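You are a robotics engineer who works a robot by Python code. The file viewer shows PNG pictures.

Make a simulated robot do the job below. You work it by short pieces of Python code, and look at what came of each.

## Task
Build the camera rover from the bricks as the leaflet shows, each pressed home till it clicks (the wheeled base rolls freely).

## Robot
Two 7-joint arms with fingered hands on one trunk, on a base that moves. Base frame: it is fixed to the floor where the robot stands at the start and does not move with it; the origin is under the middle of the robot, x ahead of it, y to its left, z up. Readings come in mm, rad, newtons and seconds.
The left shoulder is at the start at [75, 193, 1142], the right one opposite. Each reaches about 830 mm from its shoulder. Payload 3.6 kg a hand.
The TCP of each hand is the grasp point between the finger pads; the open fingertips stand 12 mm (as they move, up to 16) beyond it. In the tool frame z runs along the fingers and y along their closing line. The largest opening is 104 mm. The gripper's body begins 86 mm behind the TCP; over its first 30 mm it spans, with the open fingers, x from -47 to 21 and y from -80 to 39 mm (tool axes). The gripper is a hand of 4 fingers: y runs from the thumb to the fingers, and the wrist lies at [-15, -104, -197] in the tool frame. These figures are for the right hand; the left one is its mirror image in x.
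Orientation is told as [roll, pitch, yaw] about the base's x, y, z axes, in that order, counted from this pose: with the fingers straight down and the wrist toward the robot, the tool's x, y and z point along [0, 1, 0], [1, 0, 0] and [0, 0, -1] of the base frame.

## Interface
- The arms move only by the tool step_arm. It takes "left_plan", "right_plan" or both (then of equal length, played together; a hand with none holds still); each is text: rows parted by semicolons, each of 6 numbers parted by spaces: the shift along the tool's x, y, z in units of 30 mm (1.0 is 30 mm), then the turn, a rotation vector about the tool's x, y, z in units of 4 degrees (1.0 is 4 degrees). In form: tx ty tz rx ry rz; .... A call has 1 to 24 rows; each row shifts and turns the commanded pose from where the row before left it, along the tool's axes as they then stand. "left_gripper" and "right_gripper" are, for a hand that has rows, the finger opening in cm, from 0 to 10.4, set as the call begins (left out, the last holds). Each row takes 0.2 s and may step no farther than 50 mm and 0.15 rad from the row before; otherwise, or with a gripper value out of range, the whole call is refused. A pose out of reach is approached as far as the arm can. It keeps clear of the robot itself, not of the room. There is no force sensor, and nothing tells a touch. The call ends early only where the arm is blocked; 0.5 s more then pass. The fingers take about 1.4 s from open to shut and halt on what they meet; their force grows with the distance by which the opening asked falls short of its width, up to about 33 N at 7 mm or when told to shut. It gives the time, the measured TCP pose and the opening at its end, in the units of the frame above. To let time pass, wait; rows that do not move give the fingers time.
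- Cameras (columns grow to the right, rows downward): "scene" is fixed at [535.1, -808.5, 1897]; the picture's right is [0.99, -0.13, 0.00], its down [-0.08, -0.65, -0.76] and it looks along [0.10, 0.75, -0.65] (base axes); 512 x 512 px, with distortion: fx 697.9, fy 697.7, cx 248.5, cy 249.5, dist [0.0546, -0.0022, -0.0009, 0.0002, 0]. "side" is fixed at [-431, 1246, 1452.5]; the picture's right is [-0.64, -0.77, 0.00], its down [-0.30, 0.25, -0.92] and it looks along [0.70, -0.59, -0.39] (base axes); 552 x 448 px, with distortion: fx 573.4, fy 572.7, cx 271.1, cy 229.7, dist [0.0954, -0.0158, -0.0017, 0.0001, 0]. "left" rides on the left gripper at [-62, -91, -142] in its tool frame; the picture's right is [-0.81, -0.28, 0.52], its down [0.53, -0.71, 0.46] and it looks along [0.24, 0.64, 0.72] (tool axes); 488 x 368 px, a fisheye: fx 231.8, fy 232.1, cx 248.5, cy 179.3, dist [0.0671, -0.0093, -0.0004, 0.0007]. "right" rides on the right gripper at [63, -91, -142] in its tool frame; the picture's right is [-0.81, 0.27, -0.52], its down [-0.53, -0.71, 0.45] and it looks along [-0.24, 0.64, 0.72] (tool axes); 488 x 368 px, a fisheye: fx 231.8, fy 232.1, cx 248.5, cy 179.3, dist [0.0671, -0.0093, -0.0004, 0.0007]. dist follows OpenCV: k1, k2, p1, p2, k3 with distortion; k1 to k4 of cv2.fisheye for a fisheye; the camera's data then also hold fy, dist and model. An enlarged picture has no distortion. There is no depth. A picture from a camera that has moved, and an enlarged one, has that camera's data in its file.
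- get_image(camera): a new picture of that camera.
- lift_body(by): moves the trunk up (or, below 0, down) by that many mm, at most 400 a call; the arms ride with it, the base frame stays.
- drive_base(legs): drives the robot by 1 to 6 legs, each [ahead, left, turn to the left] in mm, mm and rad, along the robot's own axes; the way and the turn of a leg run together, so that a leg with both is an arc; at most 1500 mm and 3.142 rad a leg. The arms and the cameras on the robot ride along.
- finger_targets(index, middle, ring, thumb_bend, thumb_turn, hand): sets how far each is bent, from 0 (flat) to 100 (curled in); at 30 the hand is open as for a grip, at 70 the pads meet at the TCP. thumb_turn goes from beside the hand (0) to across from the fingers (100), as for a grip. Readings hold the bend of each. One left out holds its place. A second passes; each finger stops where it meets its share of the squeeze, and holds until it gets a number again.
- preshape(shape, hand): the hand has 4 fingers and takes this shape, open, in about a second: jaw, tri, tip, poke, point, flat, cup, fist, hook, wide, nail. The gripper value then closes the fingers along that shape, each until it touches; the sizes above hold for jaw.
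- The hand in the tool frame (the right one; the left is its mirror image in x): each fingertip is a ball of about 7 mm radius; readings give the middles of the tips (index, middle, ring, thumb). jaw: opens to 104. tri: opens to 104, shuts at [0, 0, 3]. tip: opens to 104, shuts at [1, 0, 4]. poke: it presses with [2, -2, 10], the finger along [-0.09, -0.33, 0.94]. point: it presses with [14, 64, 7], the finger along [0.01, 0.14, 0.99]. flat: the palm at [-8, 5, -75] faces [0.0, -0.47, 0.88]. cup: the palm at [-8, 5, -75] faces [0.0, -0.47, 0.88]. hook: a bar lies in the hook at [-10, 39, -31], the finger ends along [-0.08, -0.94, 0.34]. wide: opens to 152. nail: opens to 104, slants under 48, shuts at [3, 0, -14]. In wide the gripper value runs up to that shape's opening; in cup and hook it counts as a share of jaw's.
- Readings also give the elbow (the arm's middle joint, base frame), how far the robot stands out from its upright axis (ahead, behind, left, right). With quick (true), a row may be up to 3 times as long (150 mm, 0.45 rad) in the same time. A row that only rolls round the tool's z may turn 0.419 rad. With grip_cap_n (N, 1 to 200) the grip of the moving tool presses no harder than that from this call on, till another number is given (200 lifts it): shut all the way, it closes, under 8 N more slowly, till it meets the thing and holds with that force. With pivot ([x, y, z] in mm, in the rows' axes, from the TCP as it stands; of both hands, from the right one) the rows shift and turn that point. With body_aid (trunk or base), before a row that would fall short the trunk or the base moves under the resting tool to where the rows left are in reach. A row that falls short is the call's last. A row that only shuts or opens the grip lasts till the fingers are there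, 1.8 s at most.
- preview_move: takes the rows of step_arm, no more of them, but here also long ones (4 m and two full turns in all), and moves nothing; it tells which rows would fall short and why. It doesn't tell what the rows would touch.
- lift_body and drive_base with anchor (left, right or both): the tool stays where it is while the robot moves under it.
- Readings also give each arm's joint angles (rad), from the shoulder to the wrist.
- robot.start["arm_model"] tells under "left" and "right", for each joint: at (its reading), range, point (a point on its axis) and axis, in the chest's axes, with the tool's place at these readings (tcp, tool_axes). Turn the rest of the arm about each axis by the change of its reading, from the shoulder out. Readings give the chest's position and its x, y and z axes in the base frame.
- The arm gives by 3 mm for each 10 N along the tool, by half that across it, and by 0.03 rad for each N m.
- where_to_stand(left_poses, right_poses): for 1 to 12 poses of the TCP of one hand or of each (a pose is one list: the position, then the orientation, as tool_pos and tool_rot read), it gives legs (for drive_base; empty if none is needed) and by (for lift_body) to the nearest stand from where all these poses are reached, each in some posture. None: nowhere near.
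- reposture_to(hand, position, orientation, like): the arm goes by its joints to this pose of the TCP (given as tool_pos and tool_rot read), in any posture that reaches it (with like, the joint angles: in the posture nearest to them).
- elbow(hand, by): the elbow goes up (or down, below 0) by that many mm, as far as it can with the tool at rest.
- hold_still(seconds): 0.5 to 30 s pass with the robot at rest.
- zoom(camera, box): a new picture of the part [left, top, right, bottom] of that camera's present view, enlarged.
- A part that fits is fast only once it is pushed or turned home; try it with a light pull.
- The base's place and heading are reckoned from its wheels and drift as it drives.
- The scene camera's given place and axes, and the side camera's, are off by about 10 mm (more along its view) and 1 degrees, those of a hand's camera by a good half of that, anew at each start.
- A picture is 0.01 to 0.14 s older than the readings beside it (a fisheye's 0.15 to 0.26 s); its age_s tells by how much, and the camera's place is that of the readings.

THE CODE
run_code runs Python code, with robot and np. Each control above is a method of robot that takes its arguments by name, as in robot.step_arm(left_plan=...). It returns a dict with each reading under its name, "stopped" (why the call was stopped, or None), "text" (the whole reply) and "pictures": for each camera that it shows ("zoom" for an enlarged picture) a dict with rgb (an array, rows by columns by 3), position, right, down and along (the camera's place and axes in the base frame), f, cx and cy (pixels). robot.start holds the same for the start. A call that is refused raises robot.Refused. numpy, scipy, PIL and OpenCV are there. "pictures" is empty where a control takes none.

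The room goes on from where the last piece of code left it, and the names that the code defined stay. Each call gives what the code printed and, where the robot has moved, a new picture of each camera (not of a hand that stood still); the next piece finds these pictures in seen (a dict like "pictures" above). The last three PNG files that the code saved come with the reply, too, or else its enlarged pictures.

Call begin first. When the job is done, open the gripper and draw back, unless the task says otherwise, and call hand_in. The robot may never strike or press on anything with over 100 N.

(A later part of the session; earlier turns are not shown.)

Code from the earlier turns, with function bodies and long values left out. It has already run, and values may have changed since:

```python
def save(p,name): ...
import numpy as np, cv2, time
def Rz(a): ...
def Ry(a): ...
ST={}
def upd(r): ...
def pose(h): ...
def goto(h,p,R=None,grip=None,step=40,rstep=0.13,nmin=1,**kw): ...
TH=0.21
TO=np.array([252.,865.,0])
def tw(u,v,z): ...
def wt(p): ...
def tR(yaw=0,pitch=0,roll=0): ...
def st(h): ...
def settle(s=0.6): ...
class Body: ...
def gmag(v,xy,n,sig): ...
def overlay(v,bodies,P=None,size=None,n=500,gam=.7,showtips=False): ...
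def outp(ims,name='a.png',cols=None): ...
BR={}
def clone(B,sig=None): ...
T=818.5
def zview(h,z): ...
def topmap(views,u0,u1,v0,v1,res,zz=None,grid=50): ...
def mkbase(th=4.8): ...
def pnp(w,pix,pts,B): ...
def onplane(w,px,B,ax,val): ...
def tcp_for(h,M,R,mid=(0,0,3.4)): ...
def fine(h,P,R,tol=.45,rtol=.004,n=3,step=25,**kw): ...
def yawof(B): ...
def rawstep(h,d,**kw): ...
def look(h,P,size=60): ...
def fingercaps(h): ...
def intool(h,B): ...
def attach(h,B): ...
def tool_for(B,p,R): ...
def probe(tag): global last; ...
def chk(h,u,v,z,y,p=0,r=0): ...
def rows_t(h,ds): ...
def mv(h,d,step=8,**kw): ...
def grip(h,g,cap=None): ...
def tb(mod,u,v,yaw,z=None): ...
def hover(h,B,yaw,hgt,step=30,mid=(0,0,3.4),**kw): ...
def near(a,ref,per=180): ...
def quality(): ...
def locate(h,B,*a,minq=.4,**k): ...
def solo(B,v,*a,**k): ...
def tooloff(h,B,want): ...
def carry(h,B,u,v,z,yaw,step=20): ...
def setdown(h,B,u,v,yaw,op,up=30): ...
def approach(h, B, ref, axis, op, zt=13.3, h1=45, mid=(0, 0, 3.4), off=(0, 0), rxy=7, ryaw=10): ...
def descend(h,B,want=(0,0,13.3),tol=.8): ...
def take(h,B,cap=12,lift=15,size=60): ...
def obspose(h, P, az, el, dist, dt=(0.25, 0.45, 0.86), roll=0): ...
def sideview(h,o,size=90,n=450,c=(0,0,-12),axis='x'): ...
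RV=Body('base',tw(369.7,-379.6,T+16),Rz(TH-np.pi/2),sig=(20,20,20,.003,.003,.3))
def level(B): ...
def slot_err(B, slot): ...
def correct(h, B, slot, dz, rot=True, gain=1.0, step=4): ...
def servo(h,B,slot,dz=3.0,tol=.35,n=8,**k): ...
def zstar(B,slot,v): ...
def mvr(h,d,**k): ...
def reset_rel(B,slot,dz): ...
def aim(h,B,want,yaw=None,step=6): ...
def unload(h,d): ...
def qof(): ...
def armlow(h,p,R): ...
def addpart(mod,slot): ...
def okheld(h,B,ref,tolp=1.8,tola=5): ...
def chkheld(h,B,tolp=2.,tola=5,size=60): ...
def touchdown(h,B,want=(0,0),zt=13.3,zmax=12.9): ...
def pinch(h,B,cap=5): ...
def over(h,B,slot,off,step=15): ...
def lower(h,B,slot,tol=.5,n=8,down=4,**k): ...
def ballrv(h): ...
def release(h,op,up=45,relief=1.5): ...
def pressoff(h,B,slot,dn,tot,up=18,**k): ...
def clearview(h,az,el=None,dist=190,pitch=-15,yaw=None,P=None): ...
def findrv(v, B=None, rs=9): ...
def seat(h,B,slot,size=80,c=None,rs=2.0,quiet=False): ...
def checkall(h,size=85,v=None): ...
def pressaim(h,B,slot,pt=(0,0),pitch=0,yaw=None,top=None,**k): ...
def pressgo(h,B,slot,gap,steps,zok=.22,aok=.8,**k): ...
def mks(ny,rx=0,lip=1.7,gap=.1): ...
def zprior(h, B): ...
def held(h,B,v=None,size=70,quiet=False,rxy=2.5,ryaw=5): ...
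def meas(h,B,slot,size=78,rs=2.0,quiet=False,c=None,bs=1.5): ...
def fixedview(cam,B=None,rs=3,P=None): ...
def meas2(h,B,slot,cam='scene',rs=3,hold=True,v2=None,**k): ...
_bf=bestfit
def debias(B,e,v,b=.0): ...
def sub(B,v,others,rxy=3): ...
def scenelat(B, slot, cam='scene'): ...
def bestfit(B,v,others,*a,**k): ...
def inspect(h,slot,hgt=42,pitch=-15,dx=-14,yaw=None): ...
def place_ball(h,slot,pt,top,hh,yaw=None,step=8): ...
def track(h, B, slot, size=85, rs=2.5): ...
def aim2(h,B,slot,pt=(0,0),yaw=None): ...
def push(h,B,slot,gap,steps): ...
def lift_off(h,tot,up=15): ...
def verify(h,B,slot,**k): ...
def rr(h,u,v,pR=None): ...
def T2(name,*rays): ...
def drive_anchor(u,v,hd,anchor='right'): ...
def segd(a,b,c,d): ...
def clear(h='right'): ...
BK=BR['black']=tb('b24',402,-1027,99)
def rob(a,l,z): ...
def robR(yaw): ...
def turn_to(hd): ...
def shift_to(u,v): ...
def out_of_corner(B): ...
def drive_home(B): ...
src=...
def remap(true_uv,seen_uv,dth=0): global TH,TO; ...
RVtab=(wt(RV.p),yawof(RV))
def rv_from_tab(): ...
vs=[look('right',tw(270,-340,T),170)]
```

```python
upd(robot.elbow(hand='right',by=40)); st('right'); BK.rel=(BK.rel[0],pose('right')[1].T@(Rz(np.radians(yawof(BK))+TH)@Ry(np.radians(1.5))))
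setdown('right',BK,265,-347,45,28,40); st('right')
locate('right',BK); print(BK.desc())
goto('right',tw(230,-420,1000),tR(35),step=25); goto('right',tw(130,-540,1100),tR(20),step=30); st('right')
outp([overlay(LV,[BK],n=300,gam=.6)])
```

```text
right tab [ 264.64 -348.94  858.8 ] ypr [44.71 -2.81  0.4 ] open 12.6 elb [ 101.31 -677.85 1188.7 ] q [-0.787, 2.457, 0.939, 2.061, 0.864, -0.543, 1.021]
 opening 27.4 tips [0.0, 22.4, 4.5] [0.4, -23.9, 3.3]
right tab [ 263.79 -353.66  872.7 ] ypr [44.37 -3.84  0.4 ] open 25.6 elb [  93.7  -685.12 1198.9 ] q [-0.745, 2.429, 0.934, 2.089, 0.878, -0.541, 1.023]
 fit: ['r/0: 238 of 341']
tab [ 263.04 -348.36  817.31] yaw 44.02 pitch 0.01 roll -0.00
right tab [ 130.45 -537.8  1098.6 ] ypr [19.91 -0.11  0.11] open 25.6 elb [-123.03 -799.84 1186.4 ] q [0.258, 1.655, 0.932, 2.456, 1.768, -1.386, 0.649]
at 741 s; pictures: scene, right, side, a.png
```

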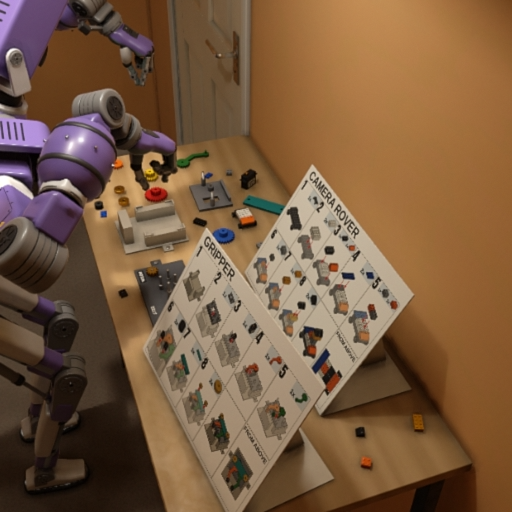

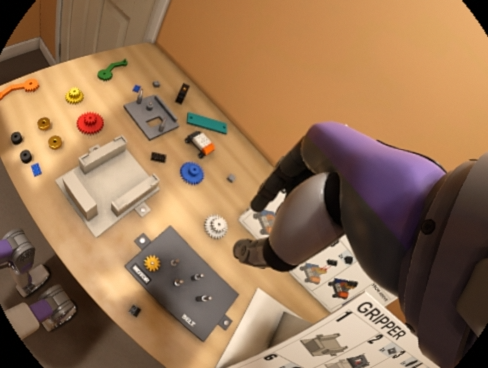

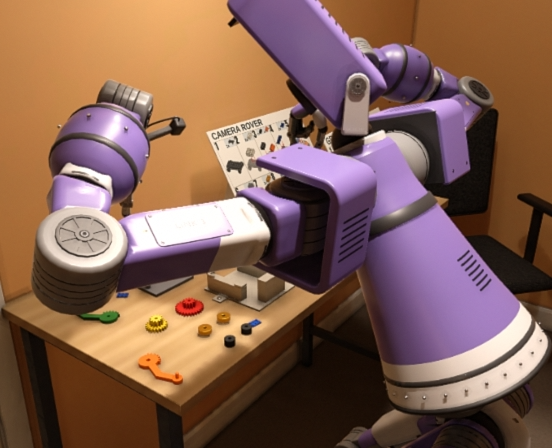

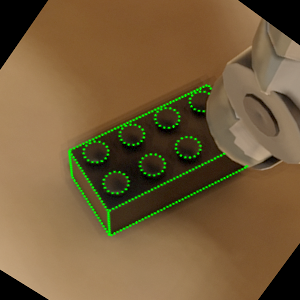

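```python
BK=BR['black']=tb('b24',263,-348.4,44-180)
grip('left',43,5); st('left')
goto('left',tw(250,-280,950),tR(-40),step=30)
v=approach('left',BK,-46,'y',42,h1=55)
touchdown('left',BK,want=(-.8,-.3)); v=pinch('left',BK)
mv('left',(0,0,15),step=5); v=chkheld('left',BK); st('left')
outp([overlay(v,[BK],n=400,gam=.5)])
```

```text
opening 42.8 tips [0.2, 29.1, 4.5] [0.3, -30.0, 3.0]
left tab [ 195.92  -71.52 1081.2 ] ypr [-20.43  -0.34  -0.06] open 42.8 elb [ -56.21  193.49 1163.1 ] q [2.185, 1.381, -1.127, 2.314, 1.576, -1.414, 0.623]
 fit: ['l/0: 347 of 406']
tab [ 263.29 -347.35  818.22] yaw -135.71 pitch 0.03 roll 0.03
 fit: ['l/0: 327 of 376']
tab [ 263.42 -348.01  818.06] yaw -135.73 pitch 0.04 roll 0.04 [ 0.21  1.09 25.64]
 intool [-0.69 -0.35 15.39]
 intool [-0.56 -0.22 13.4 ]
 down [-1.16 -0.3  12.59]
 opening 26.6 tips [-0.3, 20.0, 3.3] [0.2, -22.0, 2.4]
 held tab [ 263.62 -347.8   819.23] yaw -136.56 pitch 0.20 roll 0.69 [-1.26 -0.25 12.77] 26.6 q 0.83
 held tab [ 262.14 -349.01  823.61] yaw -136.51 pitch 0.40 roll 0.44 [-1.21 -0.06 12.89] 26.6 q 0.83
 held tab [ 263.13 -349.75  838.35] yaw -135.06 pitch 0.07 roll 0.16 [-1.73 -0.17 12.75] 26.2 q 0.80
left tab [ 265.97 -347.75  852.1 ] ypr [-45.76  -0.11   0.  ] open 26.2 elb [ 126.96   19.28 1050.6 ] q [1.758, 0.52, -1.48, 1.927, 0.873, -1.075, 0.696]
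at 757 s; pictures: scene, left, side, a.png
```

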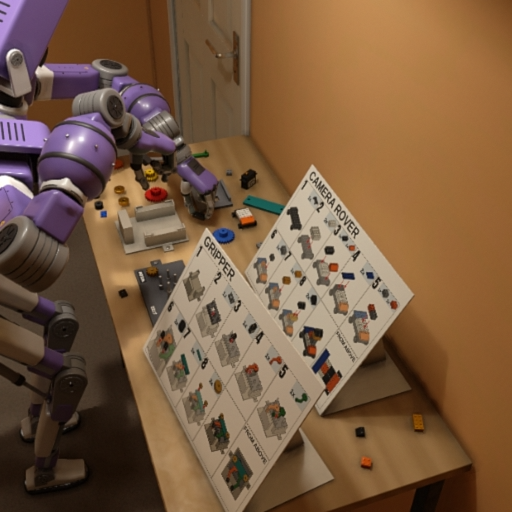

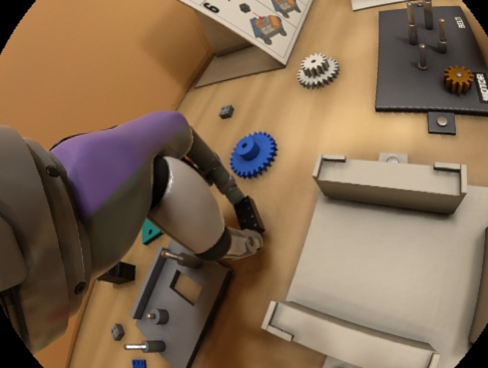

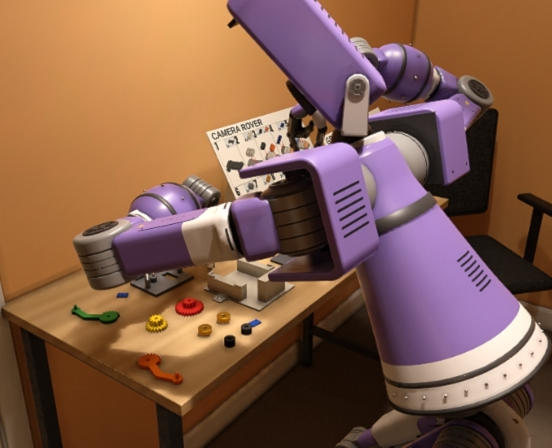

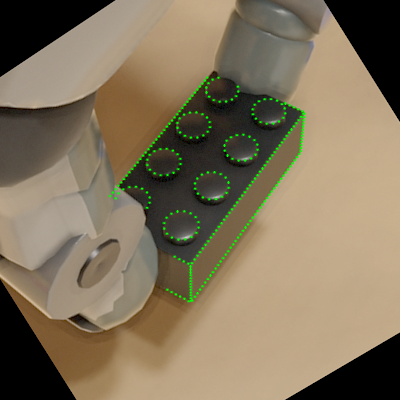

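```python
SL=(-24,0,0)
mv('left',(0,0,35),step=10); over('left',BK,SL,(-3,0,30),step=12); chkheld('left',BK)
v=look('left',RV.p+[0,0,8],110); print(findrv(v,None,8),RV.desc())
over('left',BK,SL,(-3,0,14),step=6); e=meas('left',BK,SL,c=RV.p+RV.R@np.array([-8,0,8.]))
assert e[0]<-1.2 and abs(e[1])<2.5
correct('left',BK,(-26.5,0,0),4); e=meas('left',BK,SL,c=RV.p+RV.R@np.array([-8,0,6.]))
outp([overlay(LV,[RV,BK],n=550,gam=.5)])
```

```text
held tab [ 363.46 -347.46  865.59] yaw -90.93 pitch -0.15 roll -0.95 [-1.49 -0.27 12.22] 27.2 q 0.84
0.7523197715917203 tab [ 370.31 -372.3   835.72] yaw -89.18 pitch -0.09 roll 0.21
err [-1.69  0.09 13.87] rpy [ 0.3 -0.1  0.3] z* [-1.17 -0.73 15.12] q 0.80 0.84 RV [ 371.6 -372.6  835.9] -89.1 intool [-1.7 -0.4 12.2] 26.5
err [-2.62  0.34  4.18] rpy [0.1 0.2 0.2] z* [-1.71 -1.09  6.38] q 0.79 0.84 RV [ 371.1 -372.5  835.3] -89.1 intool [-1.5 -0.  12.7] 26.5
at 765 s; pictures: scene, left, side, a.png
```

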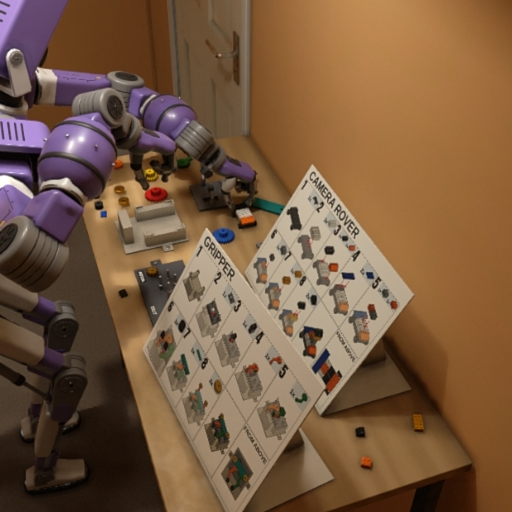

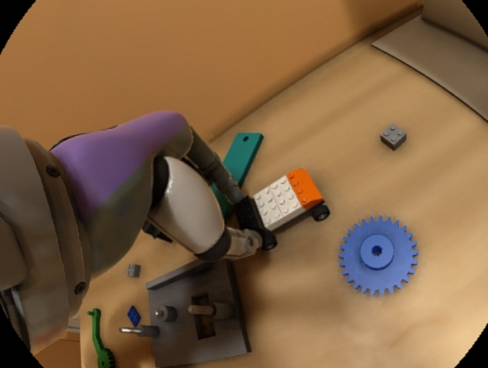

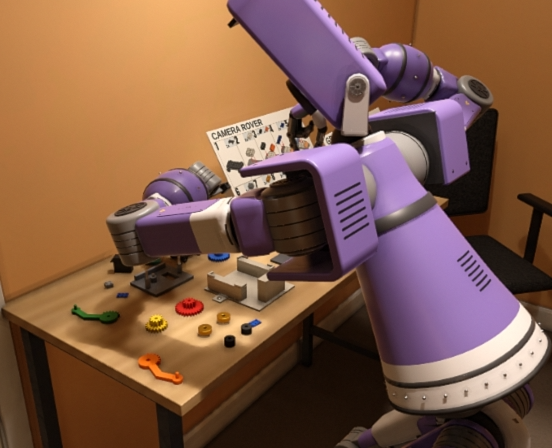

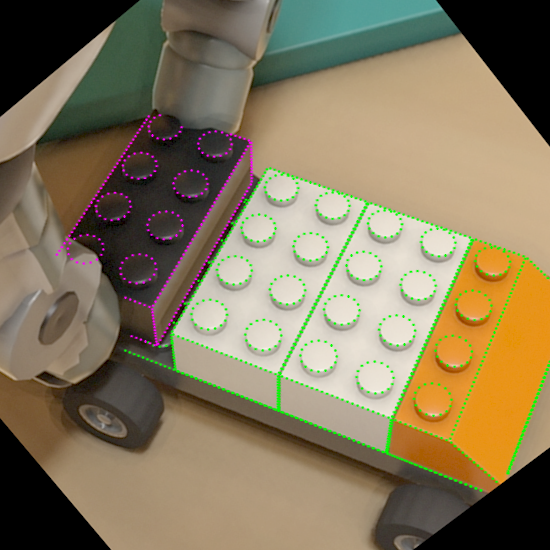

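```python
cc=RV.p+RV.R@np.array([-8,0,6.])
ok=lower('left',BK,SL,tol=.6,c=cc); print(ok,zstar(BK,SL,LV))
outp([overlay(LV,[RV,BK],n=450,gam=.5)])
```

```text
err [-0.22  0.33  3.37] rpy [ 0.1 -0.   0.1] z* [-0.01 -0.    3.89] q 0.82 0.79 RV [ 372.1 -373.2  835.1] -89.3 intool [-1.6 -0.1 12.6] 26.5
err [-0.01 -0.07  2.46] rpy [-0.1 -0.6  0.3] z* [-0.04 -0.02  2.38] q 0.82 0.81 RV [ 372.7 -372.8  835.2] -89.2 intool [-1.9 -0.6 12. ] 26.5
err [ 0.99 -1.48  3.24] rpy [-1.1 -1.1  0.4] z* [0.04 0.02 0.92] q 0.79 0.74 RV [ 372.9 -373.7  835. ] -89.0 intool [-2.9 -2.1 10.1] 26.5
off
False [0.04 0.02 0.92]
at 768 s; pictures: scene, left, side, a.png
```

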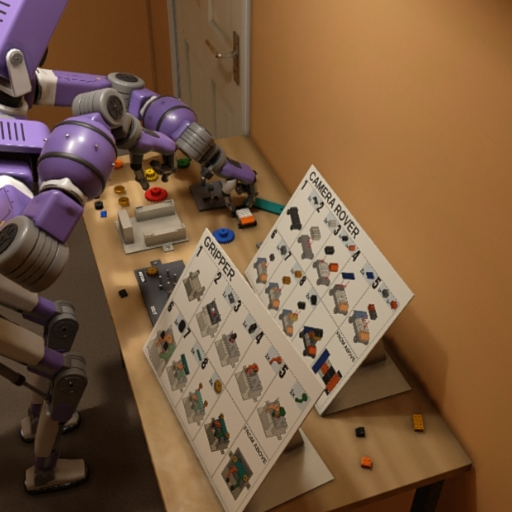

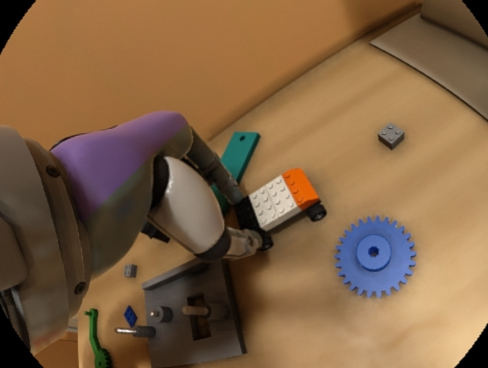

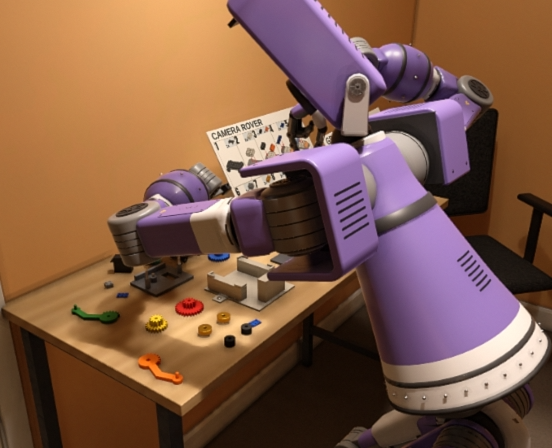

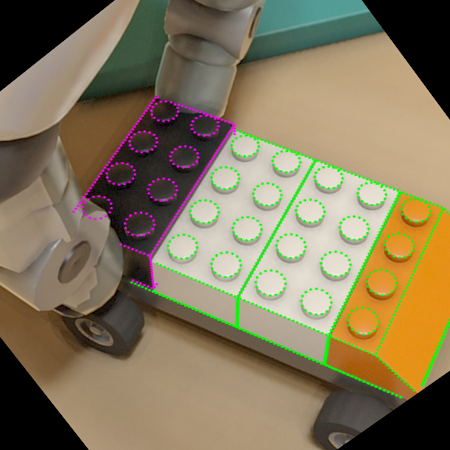

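```python
BK.zin=12.3; BK.rel=(BK.rel[0],pose('left')[1].T@RV.R); e=meas('left',BK,SL,c=cc)
for i in range(3):
    mvr('left',(0,0,-1.1)); e=meas('left',BK,SL,c=cc)
    if abs(zstar(BK,SL,LV)[:2]).max()>.8: break
outp([LV.virt(BK.p+[0,0,5],50,450,.45).rgb])
```

```text
err [-0.12  0.27  0.99] rpy [ 0.1 -0.4  0. ] z* [0.04 0.02 1.37] q 0.81 0.82 RV [ 372.9 -373.7  835. ] -89.0 intool [-1.8 -0.4 12.3] 26.5
err [-0.27  0.52  0.58] rpy [ 0.  -0.7  0. ] z* [0.04 0.03 1.34] q 0.82 0.77 RV [ 371.5 -373.6  835.6] -89.1 intool [-1.6  0.  12.3] 26.6
err [ 1.67 -0.93 -1.03] rpy [ 0.9 -7.4  0. ] z* [ 0.79  0.49 -3.15] q 0.38 0.62 RV [ 374.5 -371.9  835.6] -88.6 intool [-2.2  0.6 12.3] 26.6
Traceback (most recent call last):
  File "code116", line 4, in <module>
    mvr('left',(0,0,-1.1)); e=meas('left',BK,SL,c=cc)
                              ~~~~^^^^^^^^^^^^^^^^^^^
RuntimeError: poor fit
at 770 s; pictures: scene, side, a.png
```

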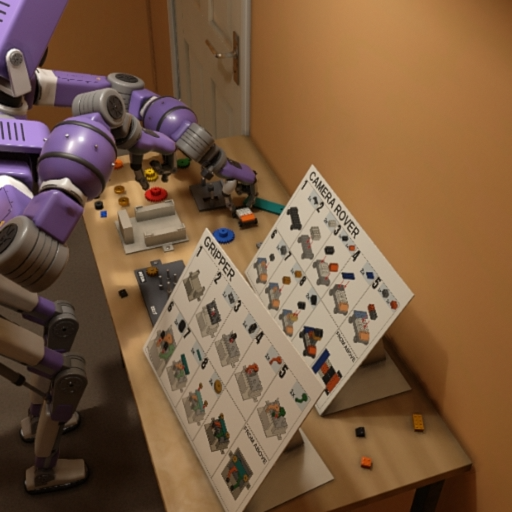

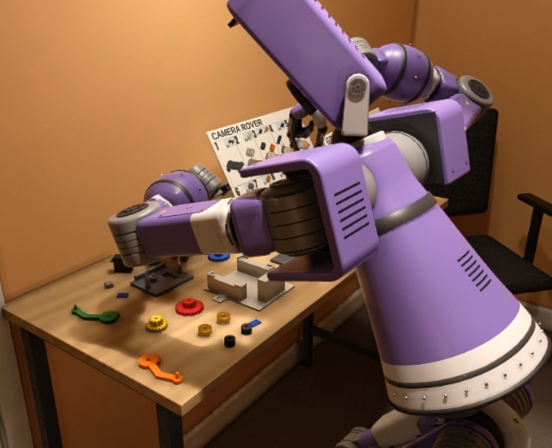

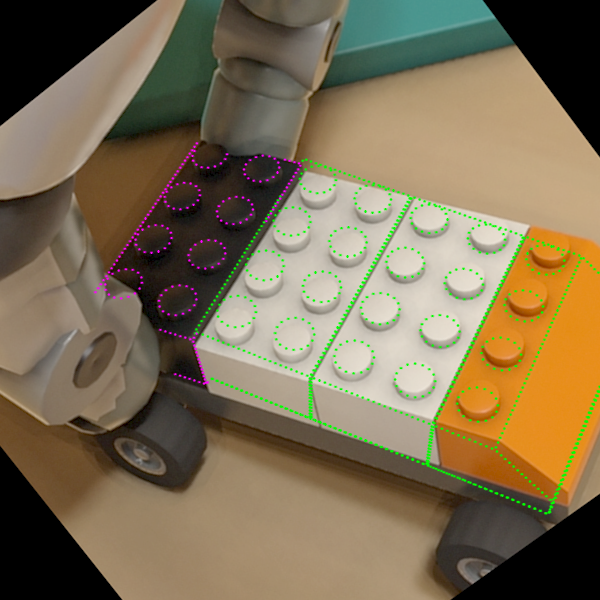

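```python
level(RV); RV.p=tw(371.5,-373.6,835.6)
mv('left',(0,0,2.2),step=.8); settle(1)
try: e=meas('left',BK,SL,c=cc,rs=4)
finally: outp([overlay(LV,[RV,BK],n=500,gam=.5)])
```

```text
err [-0.38  0.65  0.3 ] rpy [ 0.  -0.5  0.1] z* [0.03 0.02 1.27] q 0.80 0.77 RV [ 371.  -372.5  835.5] -88.9 intool [-1.5  0.1 12.3] 26.2
at 772 s; pictures: scene, side, a.png
```

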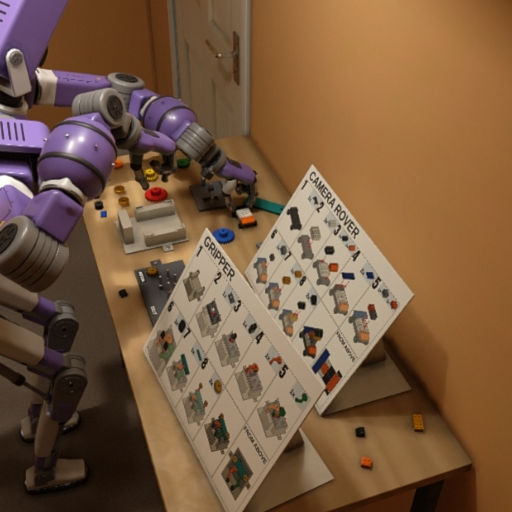

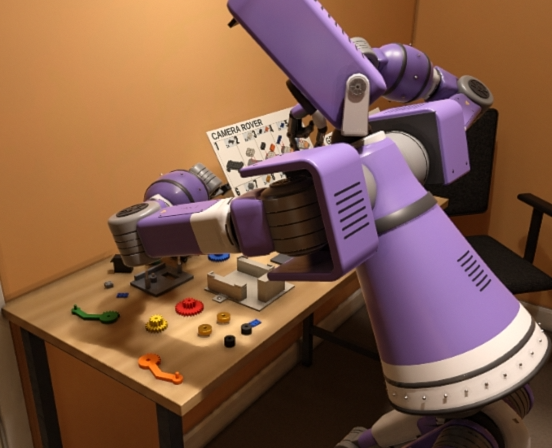

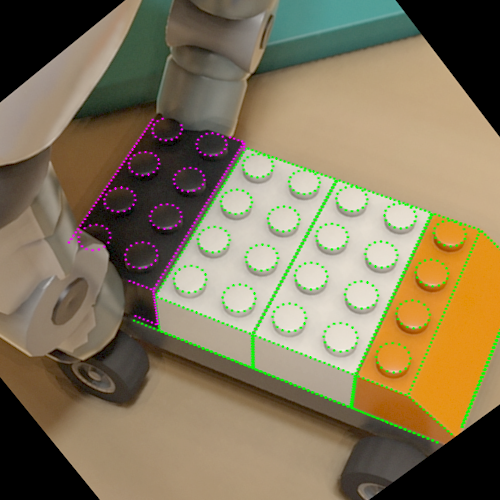

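```python
src=r'''
def track(h,B,slot,size=85,rs=2.5,free=.006):
    o=RV.R.T@(B.p-RV.p); rR=RV.R.T@B.R; X=Body(RV.parts+[(B.parts[0][0],o)],RV.p,RV.R,(20,20,1.,free,free,.3)); level(X)
    v=look(h,RV.p+RV.R@np.array([slot[0]*(.6 if slot[0]>0 else .2),0,slot[2]*.6+5]),size); globals()['LV']=v; q=_bf(X,v,[],rxy=rs,good=.7)
    RV.p,RV.R=X.p,X.R; B.p=RV.p+RV.R@o; B.R=RV.R@rR; return q
def push(h,B,slot,gap,steps):
    mv(h,(0,0,-gap),step=2); b0=ballrv(h); tot=0
    for d in steps:
        mv(h,(0,0,-d),step=1.5); tot+=d; q=track(h,B,slot,free=.05); b=ballrv(h); t=ST[h+'_fingertips']; tilt=np.degrees(np.arccos(min(1,RV.R[2,2])))
        print(tot,'ball',(b-slot).round(1),'q %.2f tilt %.1f'%(q,tilt),'RV',wt(RV.p).round(1),t[0],t[3])
        if q<.45 or tilt>2.5 or abs(b-b0)[:2].max()>3.5 or ST['last']['stopped']: print('drift'); break
    level(RV); return tot
'''
open('lib30.py','w').write(src); exec(src)
BK.zin=None
release('left',44,up=30,relief=.3); grip('left',0,5)
z,e,qs=seat('left',BK,SL,rs=4,c=cc); assert abs(z[2]-1.4)<.45 and abs(z[:2]).max()<.35
gap=aim2('left',BK,SL,(2.2,0))
tot=push('left',BK,SL,gap,[2,2,2,3,3,3,2,2])
outp([LV.virt(BK.p+[0,0,8],60,450,.5).rgb])
```

```text
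opening 43.4 tips [0.1, 30.3, 3.8] [0.3, -30.3, 2.3]
 opening 0.0 tips [-2.6, 3.3, 3.6] [0.1, -7.1, 2.9]
z* [0.02 0.01 1.33] rpy [ 0.2 -0.4  0.1] q 0.80 0.82 RV [ 371.7 -373.1  834.6] -88.9 intool [-2.1 -0.6 42.7]
ball [ 2.15  0.57 12.19] q 0.81
2 ball [ 1.3  0.5 19.8] q 0.79 tilt 0.7 RV [ 372.7 -373.2  834.5] [-2.3, 3.1, 3.0] [0.1, -7.1, 2.9]
4 ball [ 1.3  0.6 19.6] q 0.79 tilt 0.5 RV [ 372.5 -373.9  836.1] [-1.7, 3.9, 4.5] [0.1, -6.0, 3.2]
6 ball [ 1.3  0.7 19.5] q 0.77 tilt 0.6 RV [ 372.5 -373.9  836.1] [-1.7, 3.9, 4.5] [0.1, -6.0, 3.2]
9 ball [ 1.3  0.7 19.1] q 0.79 tilt 0.4 RV [ 371.7 -376.6  834.3] [-1.7, 3.9, 4.5] [0.1, -6.0, 3.2]
12 ball [ 1.4  0.7 19.1] q 0.77 tilt 0.5 RV [ 371.8 -376.7  834. ] [-2.6, 2.9, 3.9] [0.1, -6.0, 3.2]
15 ball [ 1.3  1.  18.9] q 0.78 tilt 0.5 RV [ 372.1 -376.   834.5] [-2.6, 2.9, 3.9] [1.0, -6.8, 3.4]
17 ball [ 1.2  1.2 18.4] q 0.77 tilt 0.5 RV [ 371.9 -375.6  834.7] [-2.6, 2.9, 3.9] [1.0, -6.8, 3.4]
19 ball [ 1.2  1.  18.5] q 0.79 tilt 0.6 RV [ 371.2 -375.6  834.8] [-2.6, 2.9, 3.9] [1.0, -6.8, 3.4]
at 795 s; pictures: scene, left, side, a.png
```

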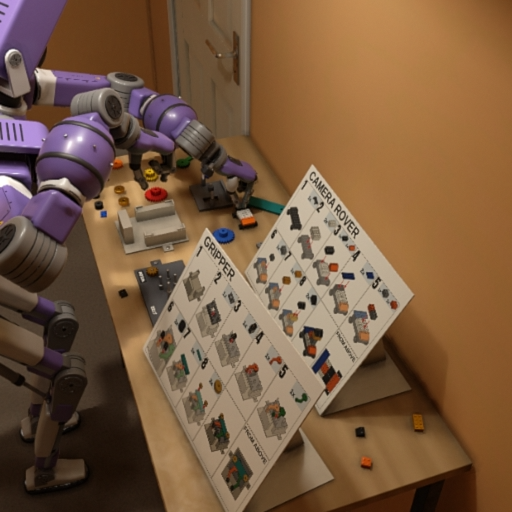

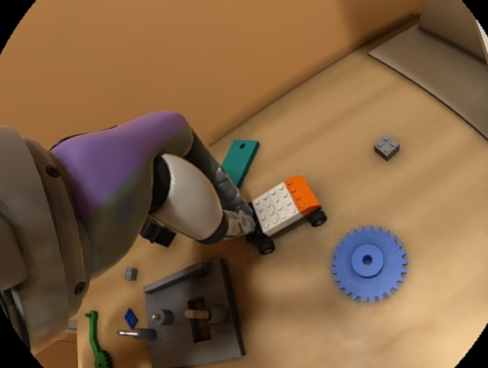

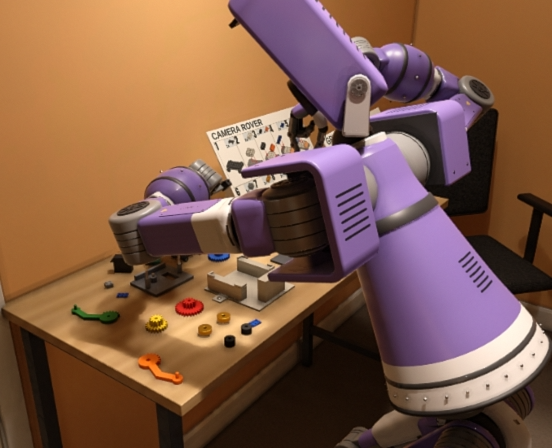

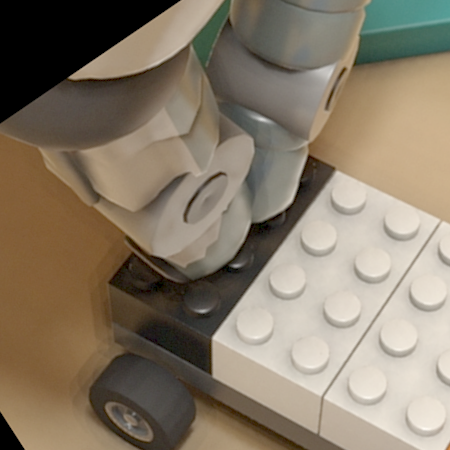

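```python
lift_off('left',tot); z,e,qs=verify('left',BK,SL,dx=-6,hgt=48)
addpart('b24',SL); Bs=checkall('left')
outp([LV.virt(RV.p+RV.R@np.array([-10,0,4.]),65,600,.45).rgb])
```

```text
z* [0.1  0.05 0.35] rpy [ 1.4  1.  -0. ] q 0.81 0.86 RV [ 371.6 -374.7  834.9] -87.5 intool [ -1.9 -22.5  51.9]
  base [0. 0. 0.] z* [0.02 0.01 0.01] rpy [-0.   0.4  0.1] (np.int64(115), 117)
  b24 [-8.  0.  0.] z* [-0.05 -0.02 -0.1 ] rpy [-0.  -0.6 -0. ] (np.int64(249), 297)
  b24 [8. 0. 0.] z* [0.18 0.03 0.02] rpy [ 0.1 -0.7 -0.1] (np.int64(278), 337)
  s24 [24.  0.  0.] z* [-0.01 -0.   -0.01] rpy [-0.3 -0.6  0.1] (np.int64(275), 336)
  b24 [-24.   0.   0.] z* [0.02 0.01 0.23] rpy [ 1.2  0.8 -0.1] (np.int64(294), 339)
at 804 s; pictures: scene, left, side, a.png
```

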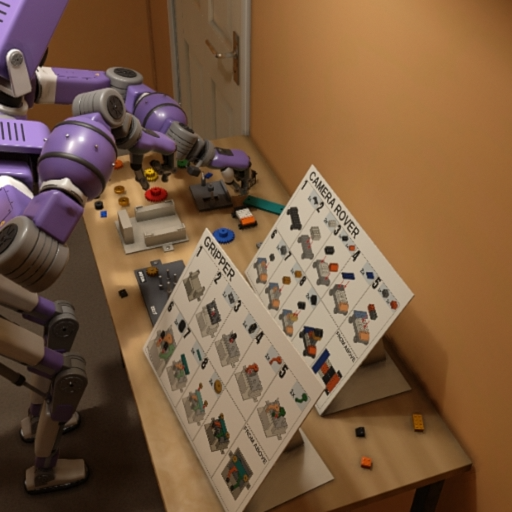

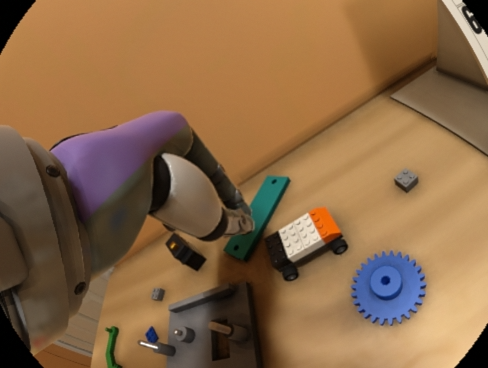

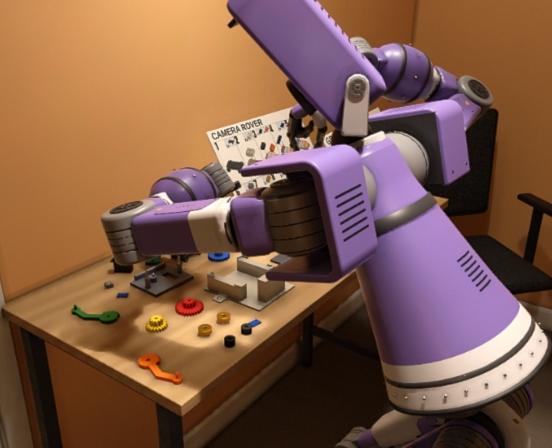

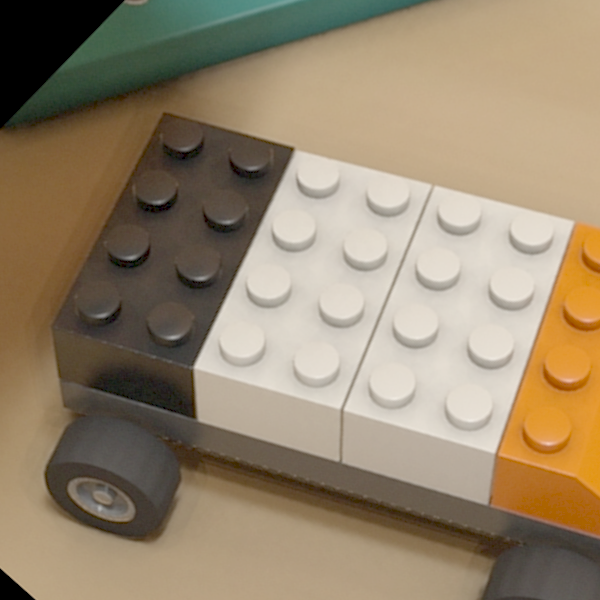

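```python
RV.parts.pop(); z,e,qs=seat('left',BK,SL,c=RV.p+RV.R@np.array([-8,0,6.]))
gap=aim2('left',BK,SL,(1.6,3))
tot=push('left',BK,SL,gap,[3,3,4,4,3,2])
lift_off('left',tot); z,e,qs=verify('left',BK,SL,dx=-6,hgt=48)
addpart('b24',SL); Bs=checkall('left')
outp([LV.virt(RV.p+RV.R@np.array([-10,0,4.]),65,600,.45).rgb])
```

```text
z* [0.08 0.04 0.37] rpy [ 1.4  1.  -0. ] q 0.81 0.85 RV [ 371.5 -374.7  835. ] -87.5 intool [ -1.9 -22.6  51.7]
ball [ 1.86  2.43 11.69] q 0.80
3 ball [ 1.7  2.2 19. ] q 0.81 tilt 0.5 RV [ 372.2 -373.8  835.8] [-1.9, 4.1, 4.0] [1.0, -6.4, 2.9]
6 ball [ 1.7  2.2 18.9] q 0.82 tilt 0.4 RV [ 371.3 -375.7  835.5] [-1.9, 4.1, 4.0] [1.0, -6.4, 2.9]
10 ball [ 1.7  2.3 18.8] q 0.81 tilt 0.5 RV [ 370.1 -375.6  835.5] [-1.9, 4.1, 4.0] [1.0, -6.4, 2.9]
14 ball [ 1.6  2.1 18.9] q 0.81 tilt 0.5 RV [ 370.2 -375.6  835.4] [-1.8, 2.8, 4.1] [1.0, -6.4, 2.9]
17 ball [ 1.4  2.1 18.7] q 0.81 tilt 0.5 RV [ 370.2 -376.   835.4] [-1.1, 3.5, 4.1] [1.0, -6.4, 2.9]
19 ball [ 1.4  2.2 18.5] q 0.80 tilt 0.3 RV [ 370.8 -377.2  834.3] [-1.1, 3.5, 4.1] [1.0, -6.4, 2.9]
z* [0.03 0.02 0.14] rpy [0.8 0.6 0.1] q 0.83 0.85 RV [ 371.7 -373.9  835.1] -87.8 intool [ -3.2 -22.2  51.9]
  base [0. 0. 0.] z* [-0.03 -0.01  0.02] rpy [-0.  -0.  -0.2] (np.int64(88), 89)
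  b24 [-8.  0.  0.] z* [-0.06 -0.02 -0.04] rpy [ 0.  -0.4 -0. ] (np.int64(266), 316)
  b24 [8. 0. 0.] z* [0.2  0.05 0.  ] rpy [ 0.1 -0.7 -0.1] (np.int64(285), 335)
  s24 [24.  0.  0.] z* [-0.01 -0.   -0.05] rpy [-0.3 -0.4  0. ] (np.int64(277), 336)
  b24 [-24.   0.   0.] z* [0.01 0.   0.1 ] rpy [0.6 0.5 0.1] (np.int64(300), 357)
at 826 s; pictures: scene, side, a.png
```

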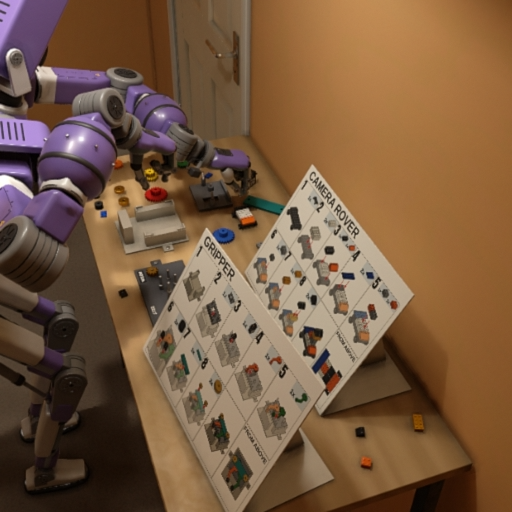

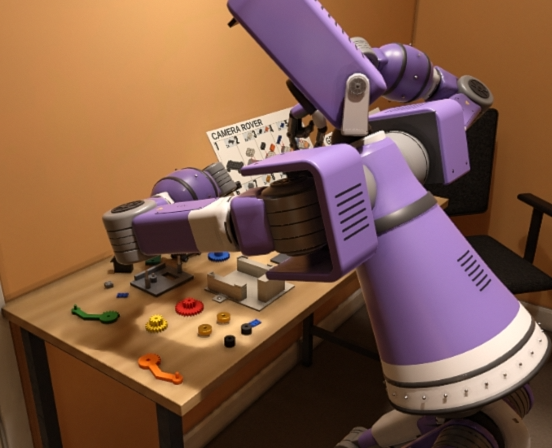

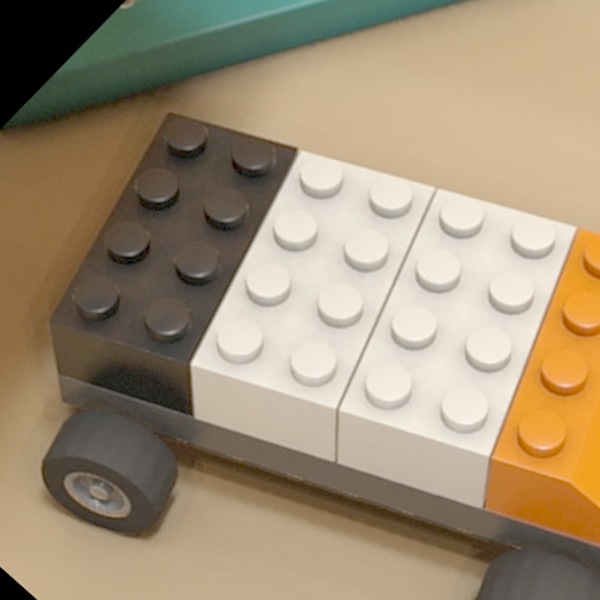

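```python
RV.parts.pop(); z,e,qs=seat('left',BK,SL,c=RV.p+RV.R@np.array([-8,0,6.]))
gap=aim2('left',BK,SL,(1.0,4.8))
tot=push('left',BK,SL,gap,[2,2,3,4,4,3,2,1])
lift_off('left',tot); z,e,qs=verify('left',BK,SL,dx=-6,hgt=48)
addpart('b24',SL); Bs=checkall('left')
outp([LV.virt(RV.p+RV.R@np.array([-16,0,4.]),50,600,.45).rgb])
```

```text
z* [0.06 0.03 0.01] rpy [0.5 0.3 0.2] q 0.83 0.83 RV [ 371.7 -373.9  835.1] -87.8 intool [ -3.6 -22.6  51. ]
ball [ 0.93  4.52 11.9 ] q 0.79
2 ball [ 0.9  4.9 20.4] q 0.80 tilt 0.5 RV [ 370.7 -373.6  835.2] [-1.4, 2.6, 3.8] [1.1, -7.4, 2.9]
4 ball [ 0.9  5.  20.3] q 0.80 tilt 0.6 RV [ 370.7 -373.7  835.1] [-1.4, 2.6, 3.8] [1.1, -7.4, 2.9]
7 ball [ 0.9  5.  20.3] q 0.80 tilt 0.5 RV [ 370.8 -374.   835.2] [-1.4, 2.6, 3.8] [1.1, -7.4, 2.9]
11 ball [ 0.9  5.  20.2] q 0.82 tilt 0.5 RV [ 370.7 -376.7  835.1] [-1.4, 2.6, 3.8] [1.1, -7.4, 2.9]
15 ball [-5.6  4.3  5.8] q 0.31 tilt 0.8 RV [ 371.7 -379.5  834.5] [-2.2, 2.4, 4.2] [0.7, -8.9, 4.6]
drift
z* [ 2.    0.91 -1.5 ] rpy [-2.2 -2.   0.5] q 0.29 0.20 RV [ 371.6 -379.7  833.3] -88.0 intool [ -5.5 -21.3  55.3]
  base [0. 0. 0.] z* [-0.07 -0.02  0.01] rpy [0.  0.6 0.4] (np.int64(29), 90)
  b24 [-8.  0.  0.] z* [0.01 0.   0.07] rpy [-0.1 -0.   0. ] (np.int64(3), 349)
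  b24 [8. 0. 0.] z* [0.27 0.06 0.08] rpy [-0.1 -0.7 -0.3] (np.int64(52), 351)
  s24 [24.  0.  0.] z* [0.02 0.   0.14] rpy [ 0.7 -0.5 -0.1] (np.int64(243), 325)
  b24 [-24.   0.   0.] z* [0.14 0.07 0.03] rpy [ 0.1 -0.1  1.3] (np.int64(49), 317)
at 854 s; pictures: scene, left, side, a.png
```

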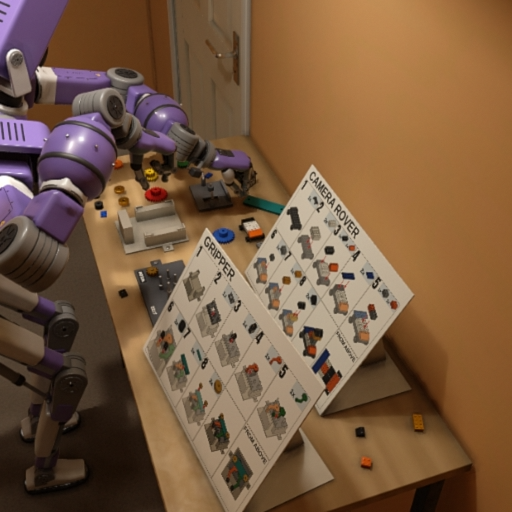

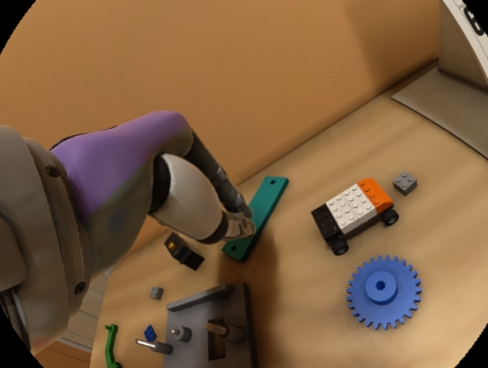

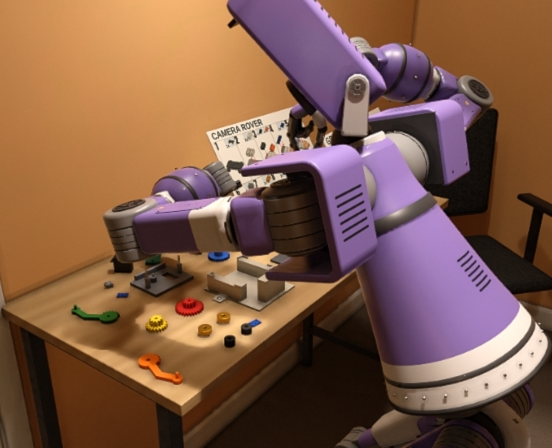

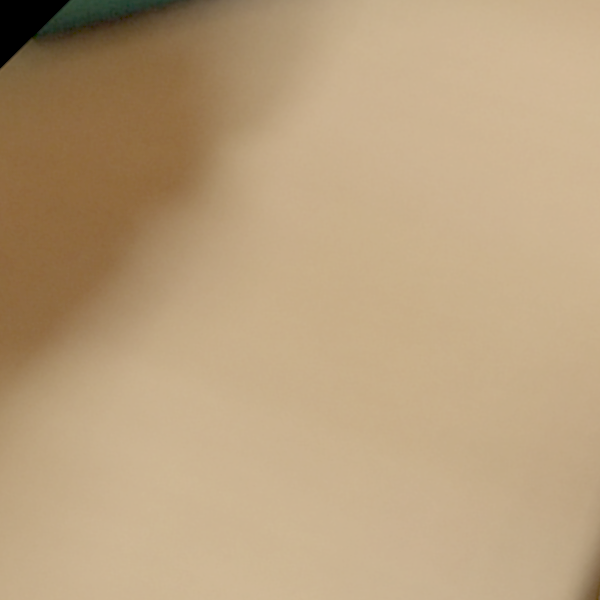

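```python
import inspect as _insp, glob, re, os
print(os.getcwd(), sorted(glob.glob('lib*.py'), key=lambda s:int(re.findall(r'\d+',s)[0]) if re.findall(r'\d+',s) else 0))
# print the latest definition of each function
defs={}
order=[]
for f in sorted(glob.glob('lib*.py'), key=lambda s:int(re.findall(r'\d+',s)[0]) if re.findall(r'\d+',s) else 0):
    src=open(f).read()
    import ast
    t=ast.parse(src)
    for n in t.body:
        if isinstance(n,(ast.FunctionDef,ast.ClassDef)):
            defs[n.name]=(f,ast.get_source_segment(src,n))
print(len(defs), sum(len(v[1]) for v in defs.values()))
print([(k,v[0]) for k,v in defs.items()])
```

```text
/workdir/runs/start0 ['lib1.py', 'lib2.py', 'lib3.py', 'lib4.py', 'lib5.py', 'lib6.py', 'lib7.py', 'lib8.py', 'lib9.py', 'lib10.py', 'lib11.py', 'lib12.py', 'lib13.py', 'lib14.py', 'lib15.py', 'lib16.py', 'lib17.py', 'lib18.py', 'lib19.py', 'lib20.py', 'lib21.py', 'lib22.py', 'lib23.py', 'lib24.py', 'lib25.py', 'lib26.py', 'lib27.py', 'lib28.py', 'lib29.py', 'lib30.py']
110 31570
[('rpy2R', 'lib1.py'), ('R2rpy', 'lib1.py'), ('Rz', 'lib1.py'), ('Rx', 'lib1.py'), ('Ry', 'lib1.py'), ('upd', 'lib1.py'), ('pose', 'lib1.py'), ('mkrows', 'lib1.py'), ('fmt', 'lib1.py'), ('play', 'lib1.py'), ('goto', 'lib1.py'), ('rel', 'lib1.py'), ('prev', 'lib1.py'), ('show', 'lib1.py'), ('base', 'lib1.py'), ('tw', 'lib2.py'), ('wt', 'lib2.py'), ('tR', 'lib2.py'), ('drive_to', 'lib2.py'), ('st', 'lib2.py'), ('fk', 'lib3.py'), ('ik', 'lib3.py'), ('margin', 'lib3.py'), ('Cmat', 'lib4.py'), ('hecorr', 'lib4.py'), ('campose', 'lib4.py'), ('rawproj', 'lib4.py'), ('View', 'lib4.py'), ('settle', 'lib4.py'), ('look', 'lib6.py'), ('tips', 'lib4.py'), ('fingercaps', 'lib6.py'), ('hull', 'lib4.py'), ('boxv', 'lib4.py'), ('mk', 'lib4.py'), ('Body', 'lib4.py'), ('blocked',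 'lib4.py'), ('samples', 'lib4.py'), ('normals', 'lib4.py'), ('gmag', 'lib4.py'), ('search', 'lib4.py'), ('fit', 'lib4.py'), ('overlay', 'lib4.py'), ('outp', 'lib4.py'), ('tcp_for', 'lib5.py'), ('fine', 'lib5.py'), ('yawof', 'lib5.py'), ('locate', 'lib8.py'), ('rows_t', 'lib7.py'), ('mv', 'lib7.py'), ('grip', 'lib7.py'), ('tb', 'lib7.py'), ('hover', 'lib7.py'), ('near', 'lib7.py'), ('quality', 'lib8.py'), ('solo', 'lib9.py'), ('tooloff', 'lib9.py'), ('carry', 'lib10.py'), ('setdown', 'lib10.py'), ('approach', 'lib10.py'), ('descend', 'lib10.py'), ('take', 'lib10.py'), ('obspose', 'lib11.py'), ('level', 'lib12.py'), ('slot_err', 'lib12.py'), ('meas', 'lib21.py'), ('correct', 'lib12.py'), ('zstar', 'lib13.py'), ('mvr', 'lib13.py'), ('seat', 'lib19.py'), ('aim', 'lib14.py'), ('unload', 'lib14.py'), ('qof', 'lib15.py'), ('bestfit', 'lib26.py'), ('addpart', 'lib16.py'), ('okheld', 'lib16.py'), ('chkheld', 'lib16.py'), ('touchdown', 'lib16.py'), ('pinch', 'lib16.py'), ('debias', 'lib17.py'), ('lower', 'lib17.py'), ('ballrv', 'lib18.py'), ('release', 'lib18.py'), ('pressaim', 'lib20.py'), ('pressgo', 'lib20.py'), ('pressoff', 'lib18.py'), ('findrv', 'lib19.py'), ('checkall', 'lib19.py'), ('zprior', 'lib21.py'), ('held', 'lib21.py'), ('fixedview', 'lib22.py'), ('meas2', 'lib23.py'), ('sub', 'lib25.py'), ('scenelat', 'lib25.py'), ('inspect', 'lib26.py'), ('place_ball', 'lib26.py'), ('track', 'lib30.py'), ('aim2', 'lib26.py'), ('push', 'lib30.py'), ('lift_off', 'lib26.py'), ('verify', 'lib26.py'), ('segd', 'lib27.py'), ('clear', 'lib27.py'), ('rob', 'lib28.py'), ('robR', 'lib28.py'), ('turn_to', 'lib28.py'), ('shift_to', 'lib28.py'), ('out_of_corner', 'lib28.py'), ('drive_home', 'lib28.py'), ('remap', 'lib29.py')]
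at 854 s; pictures: none, as the robot has not moved
```

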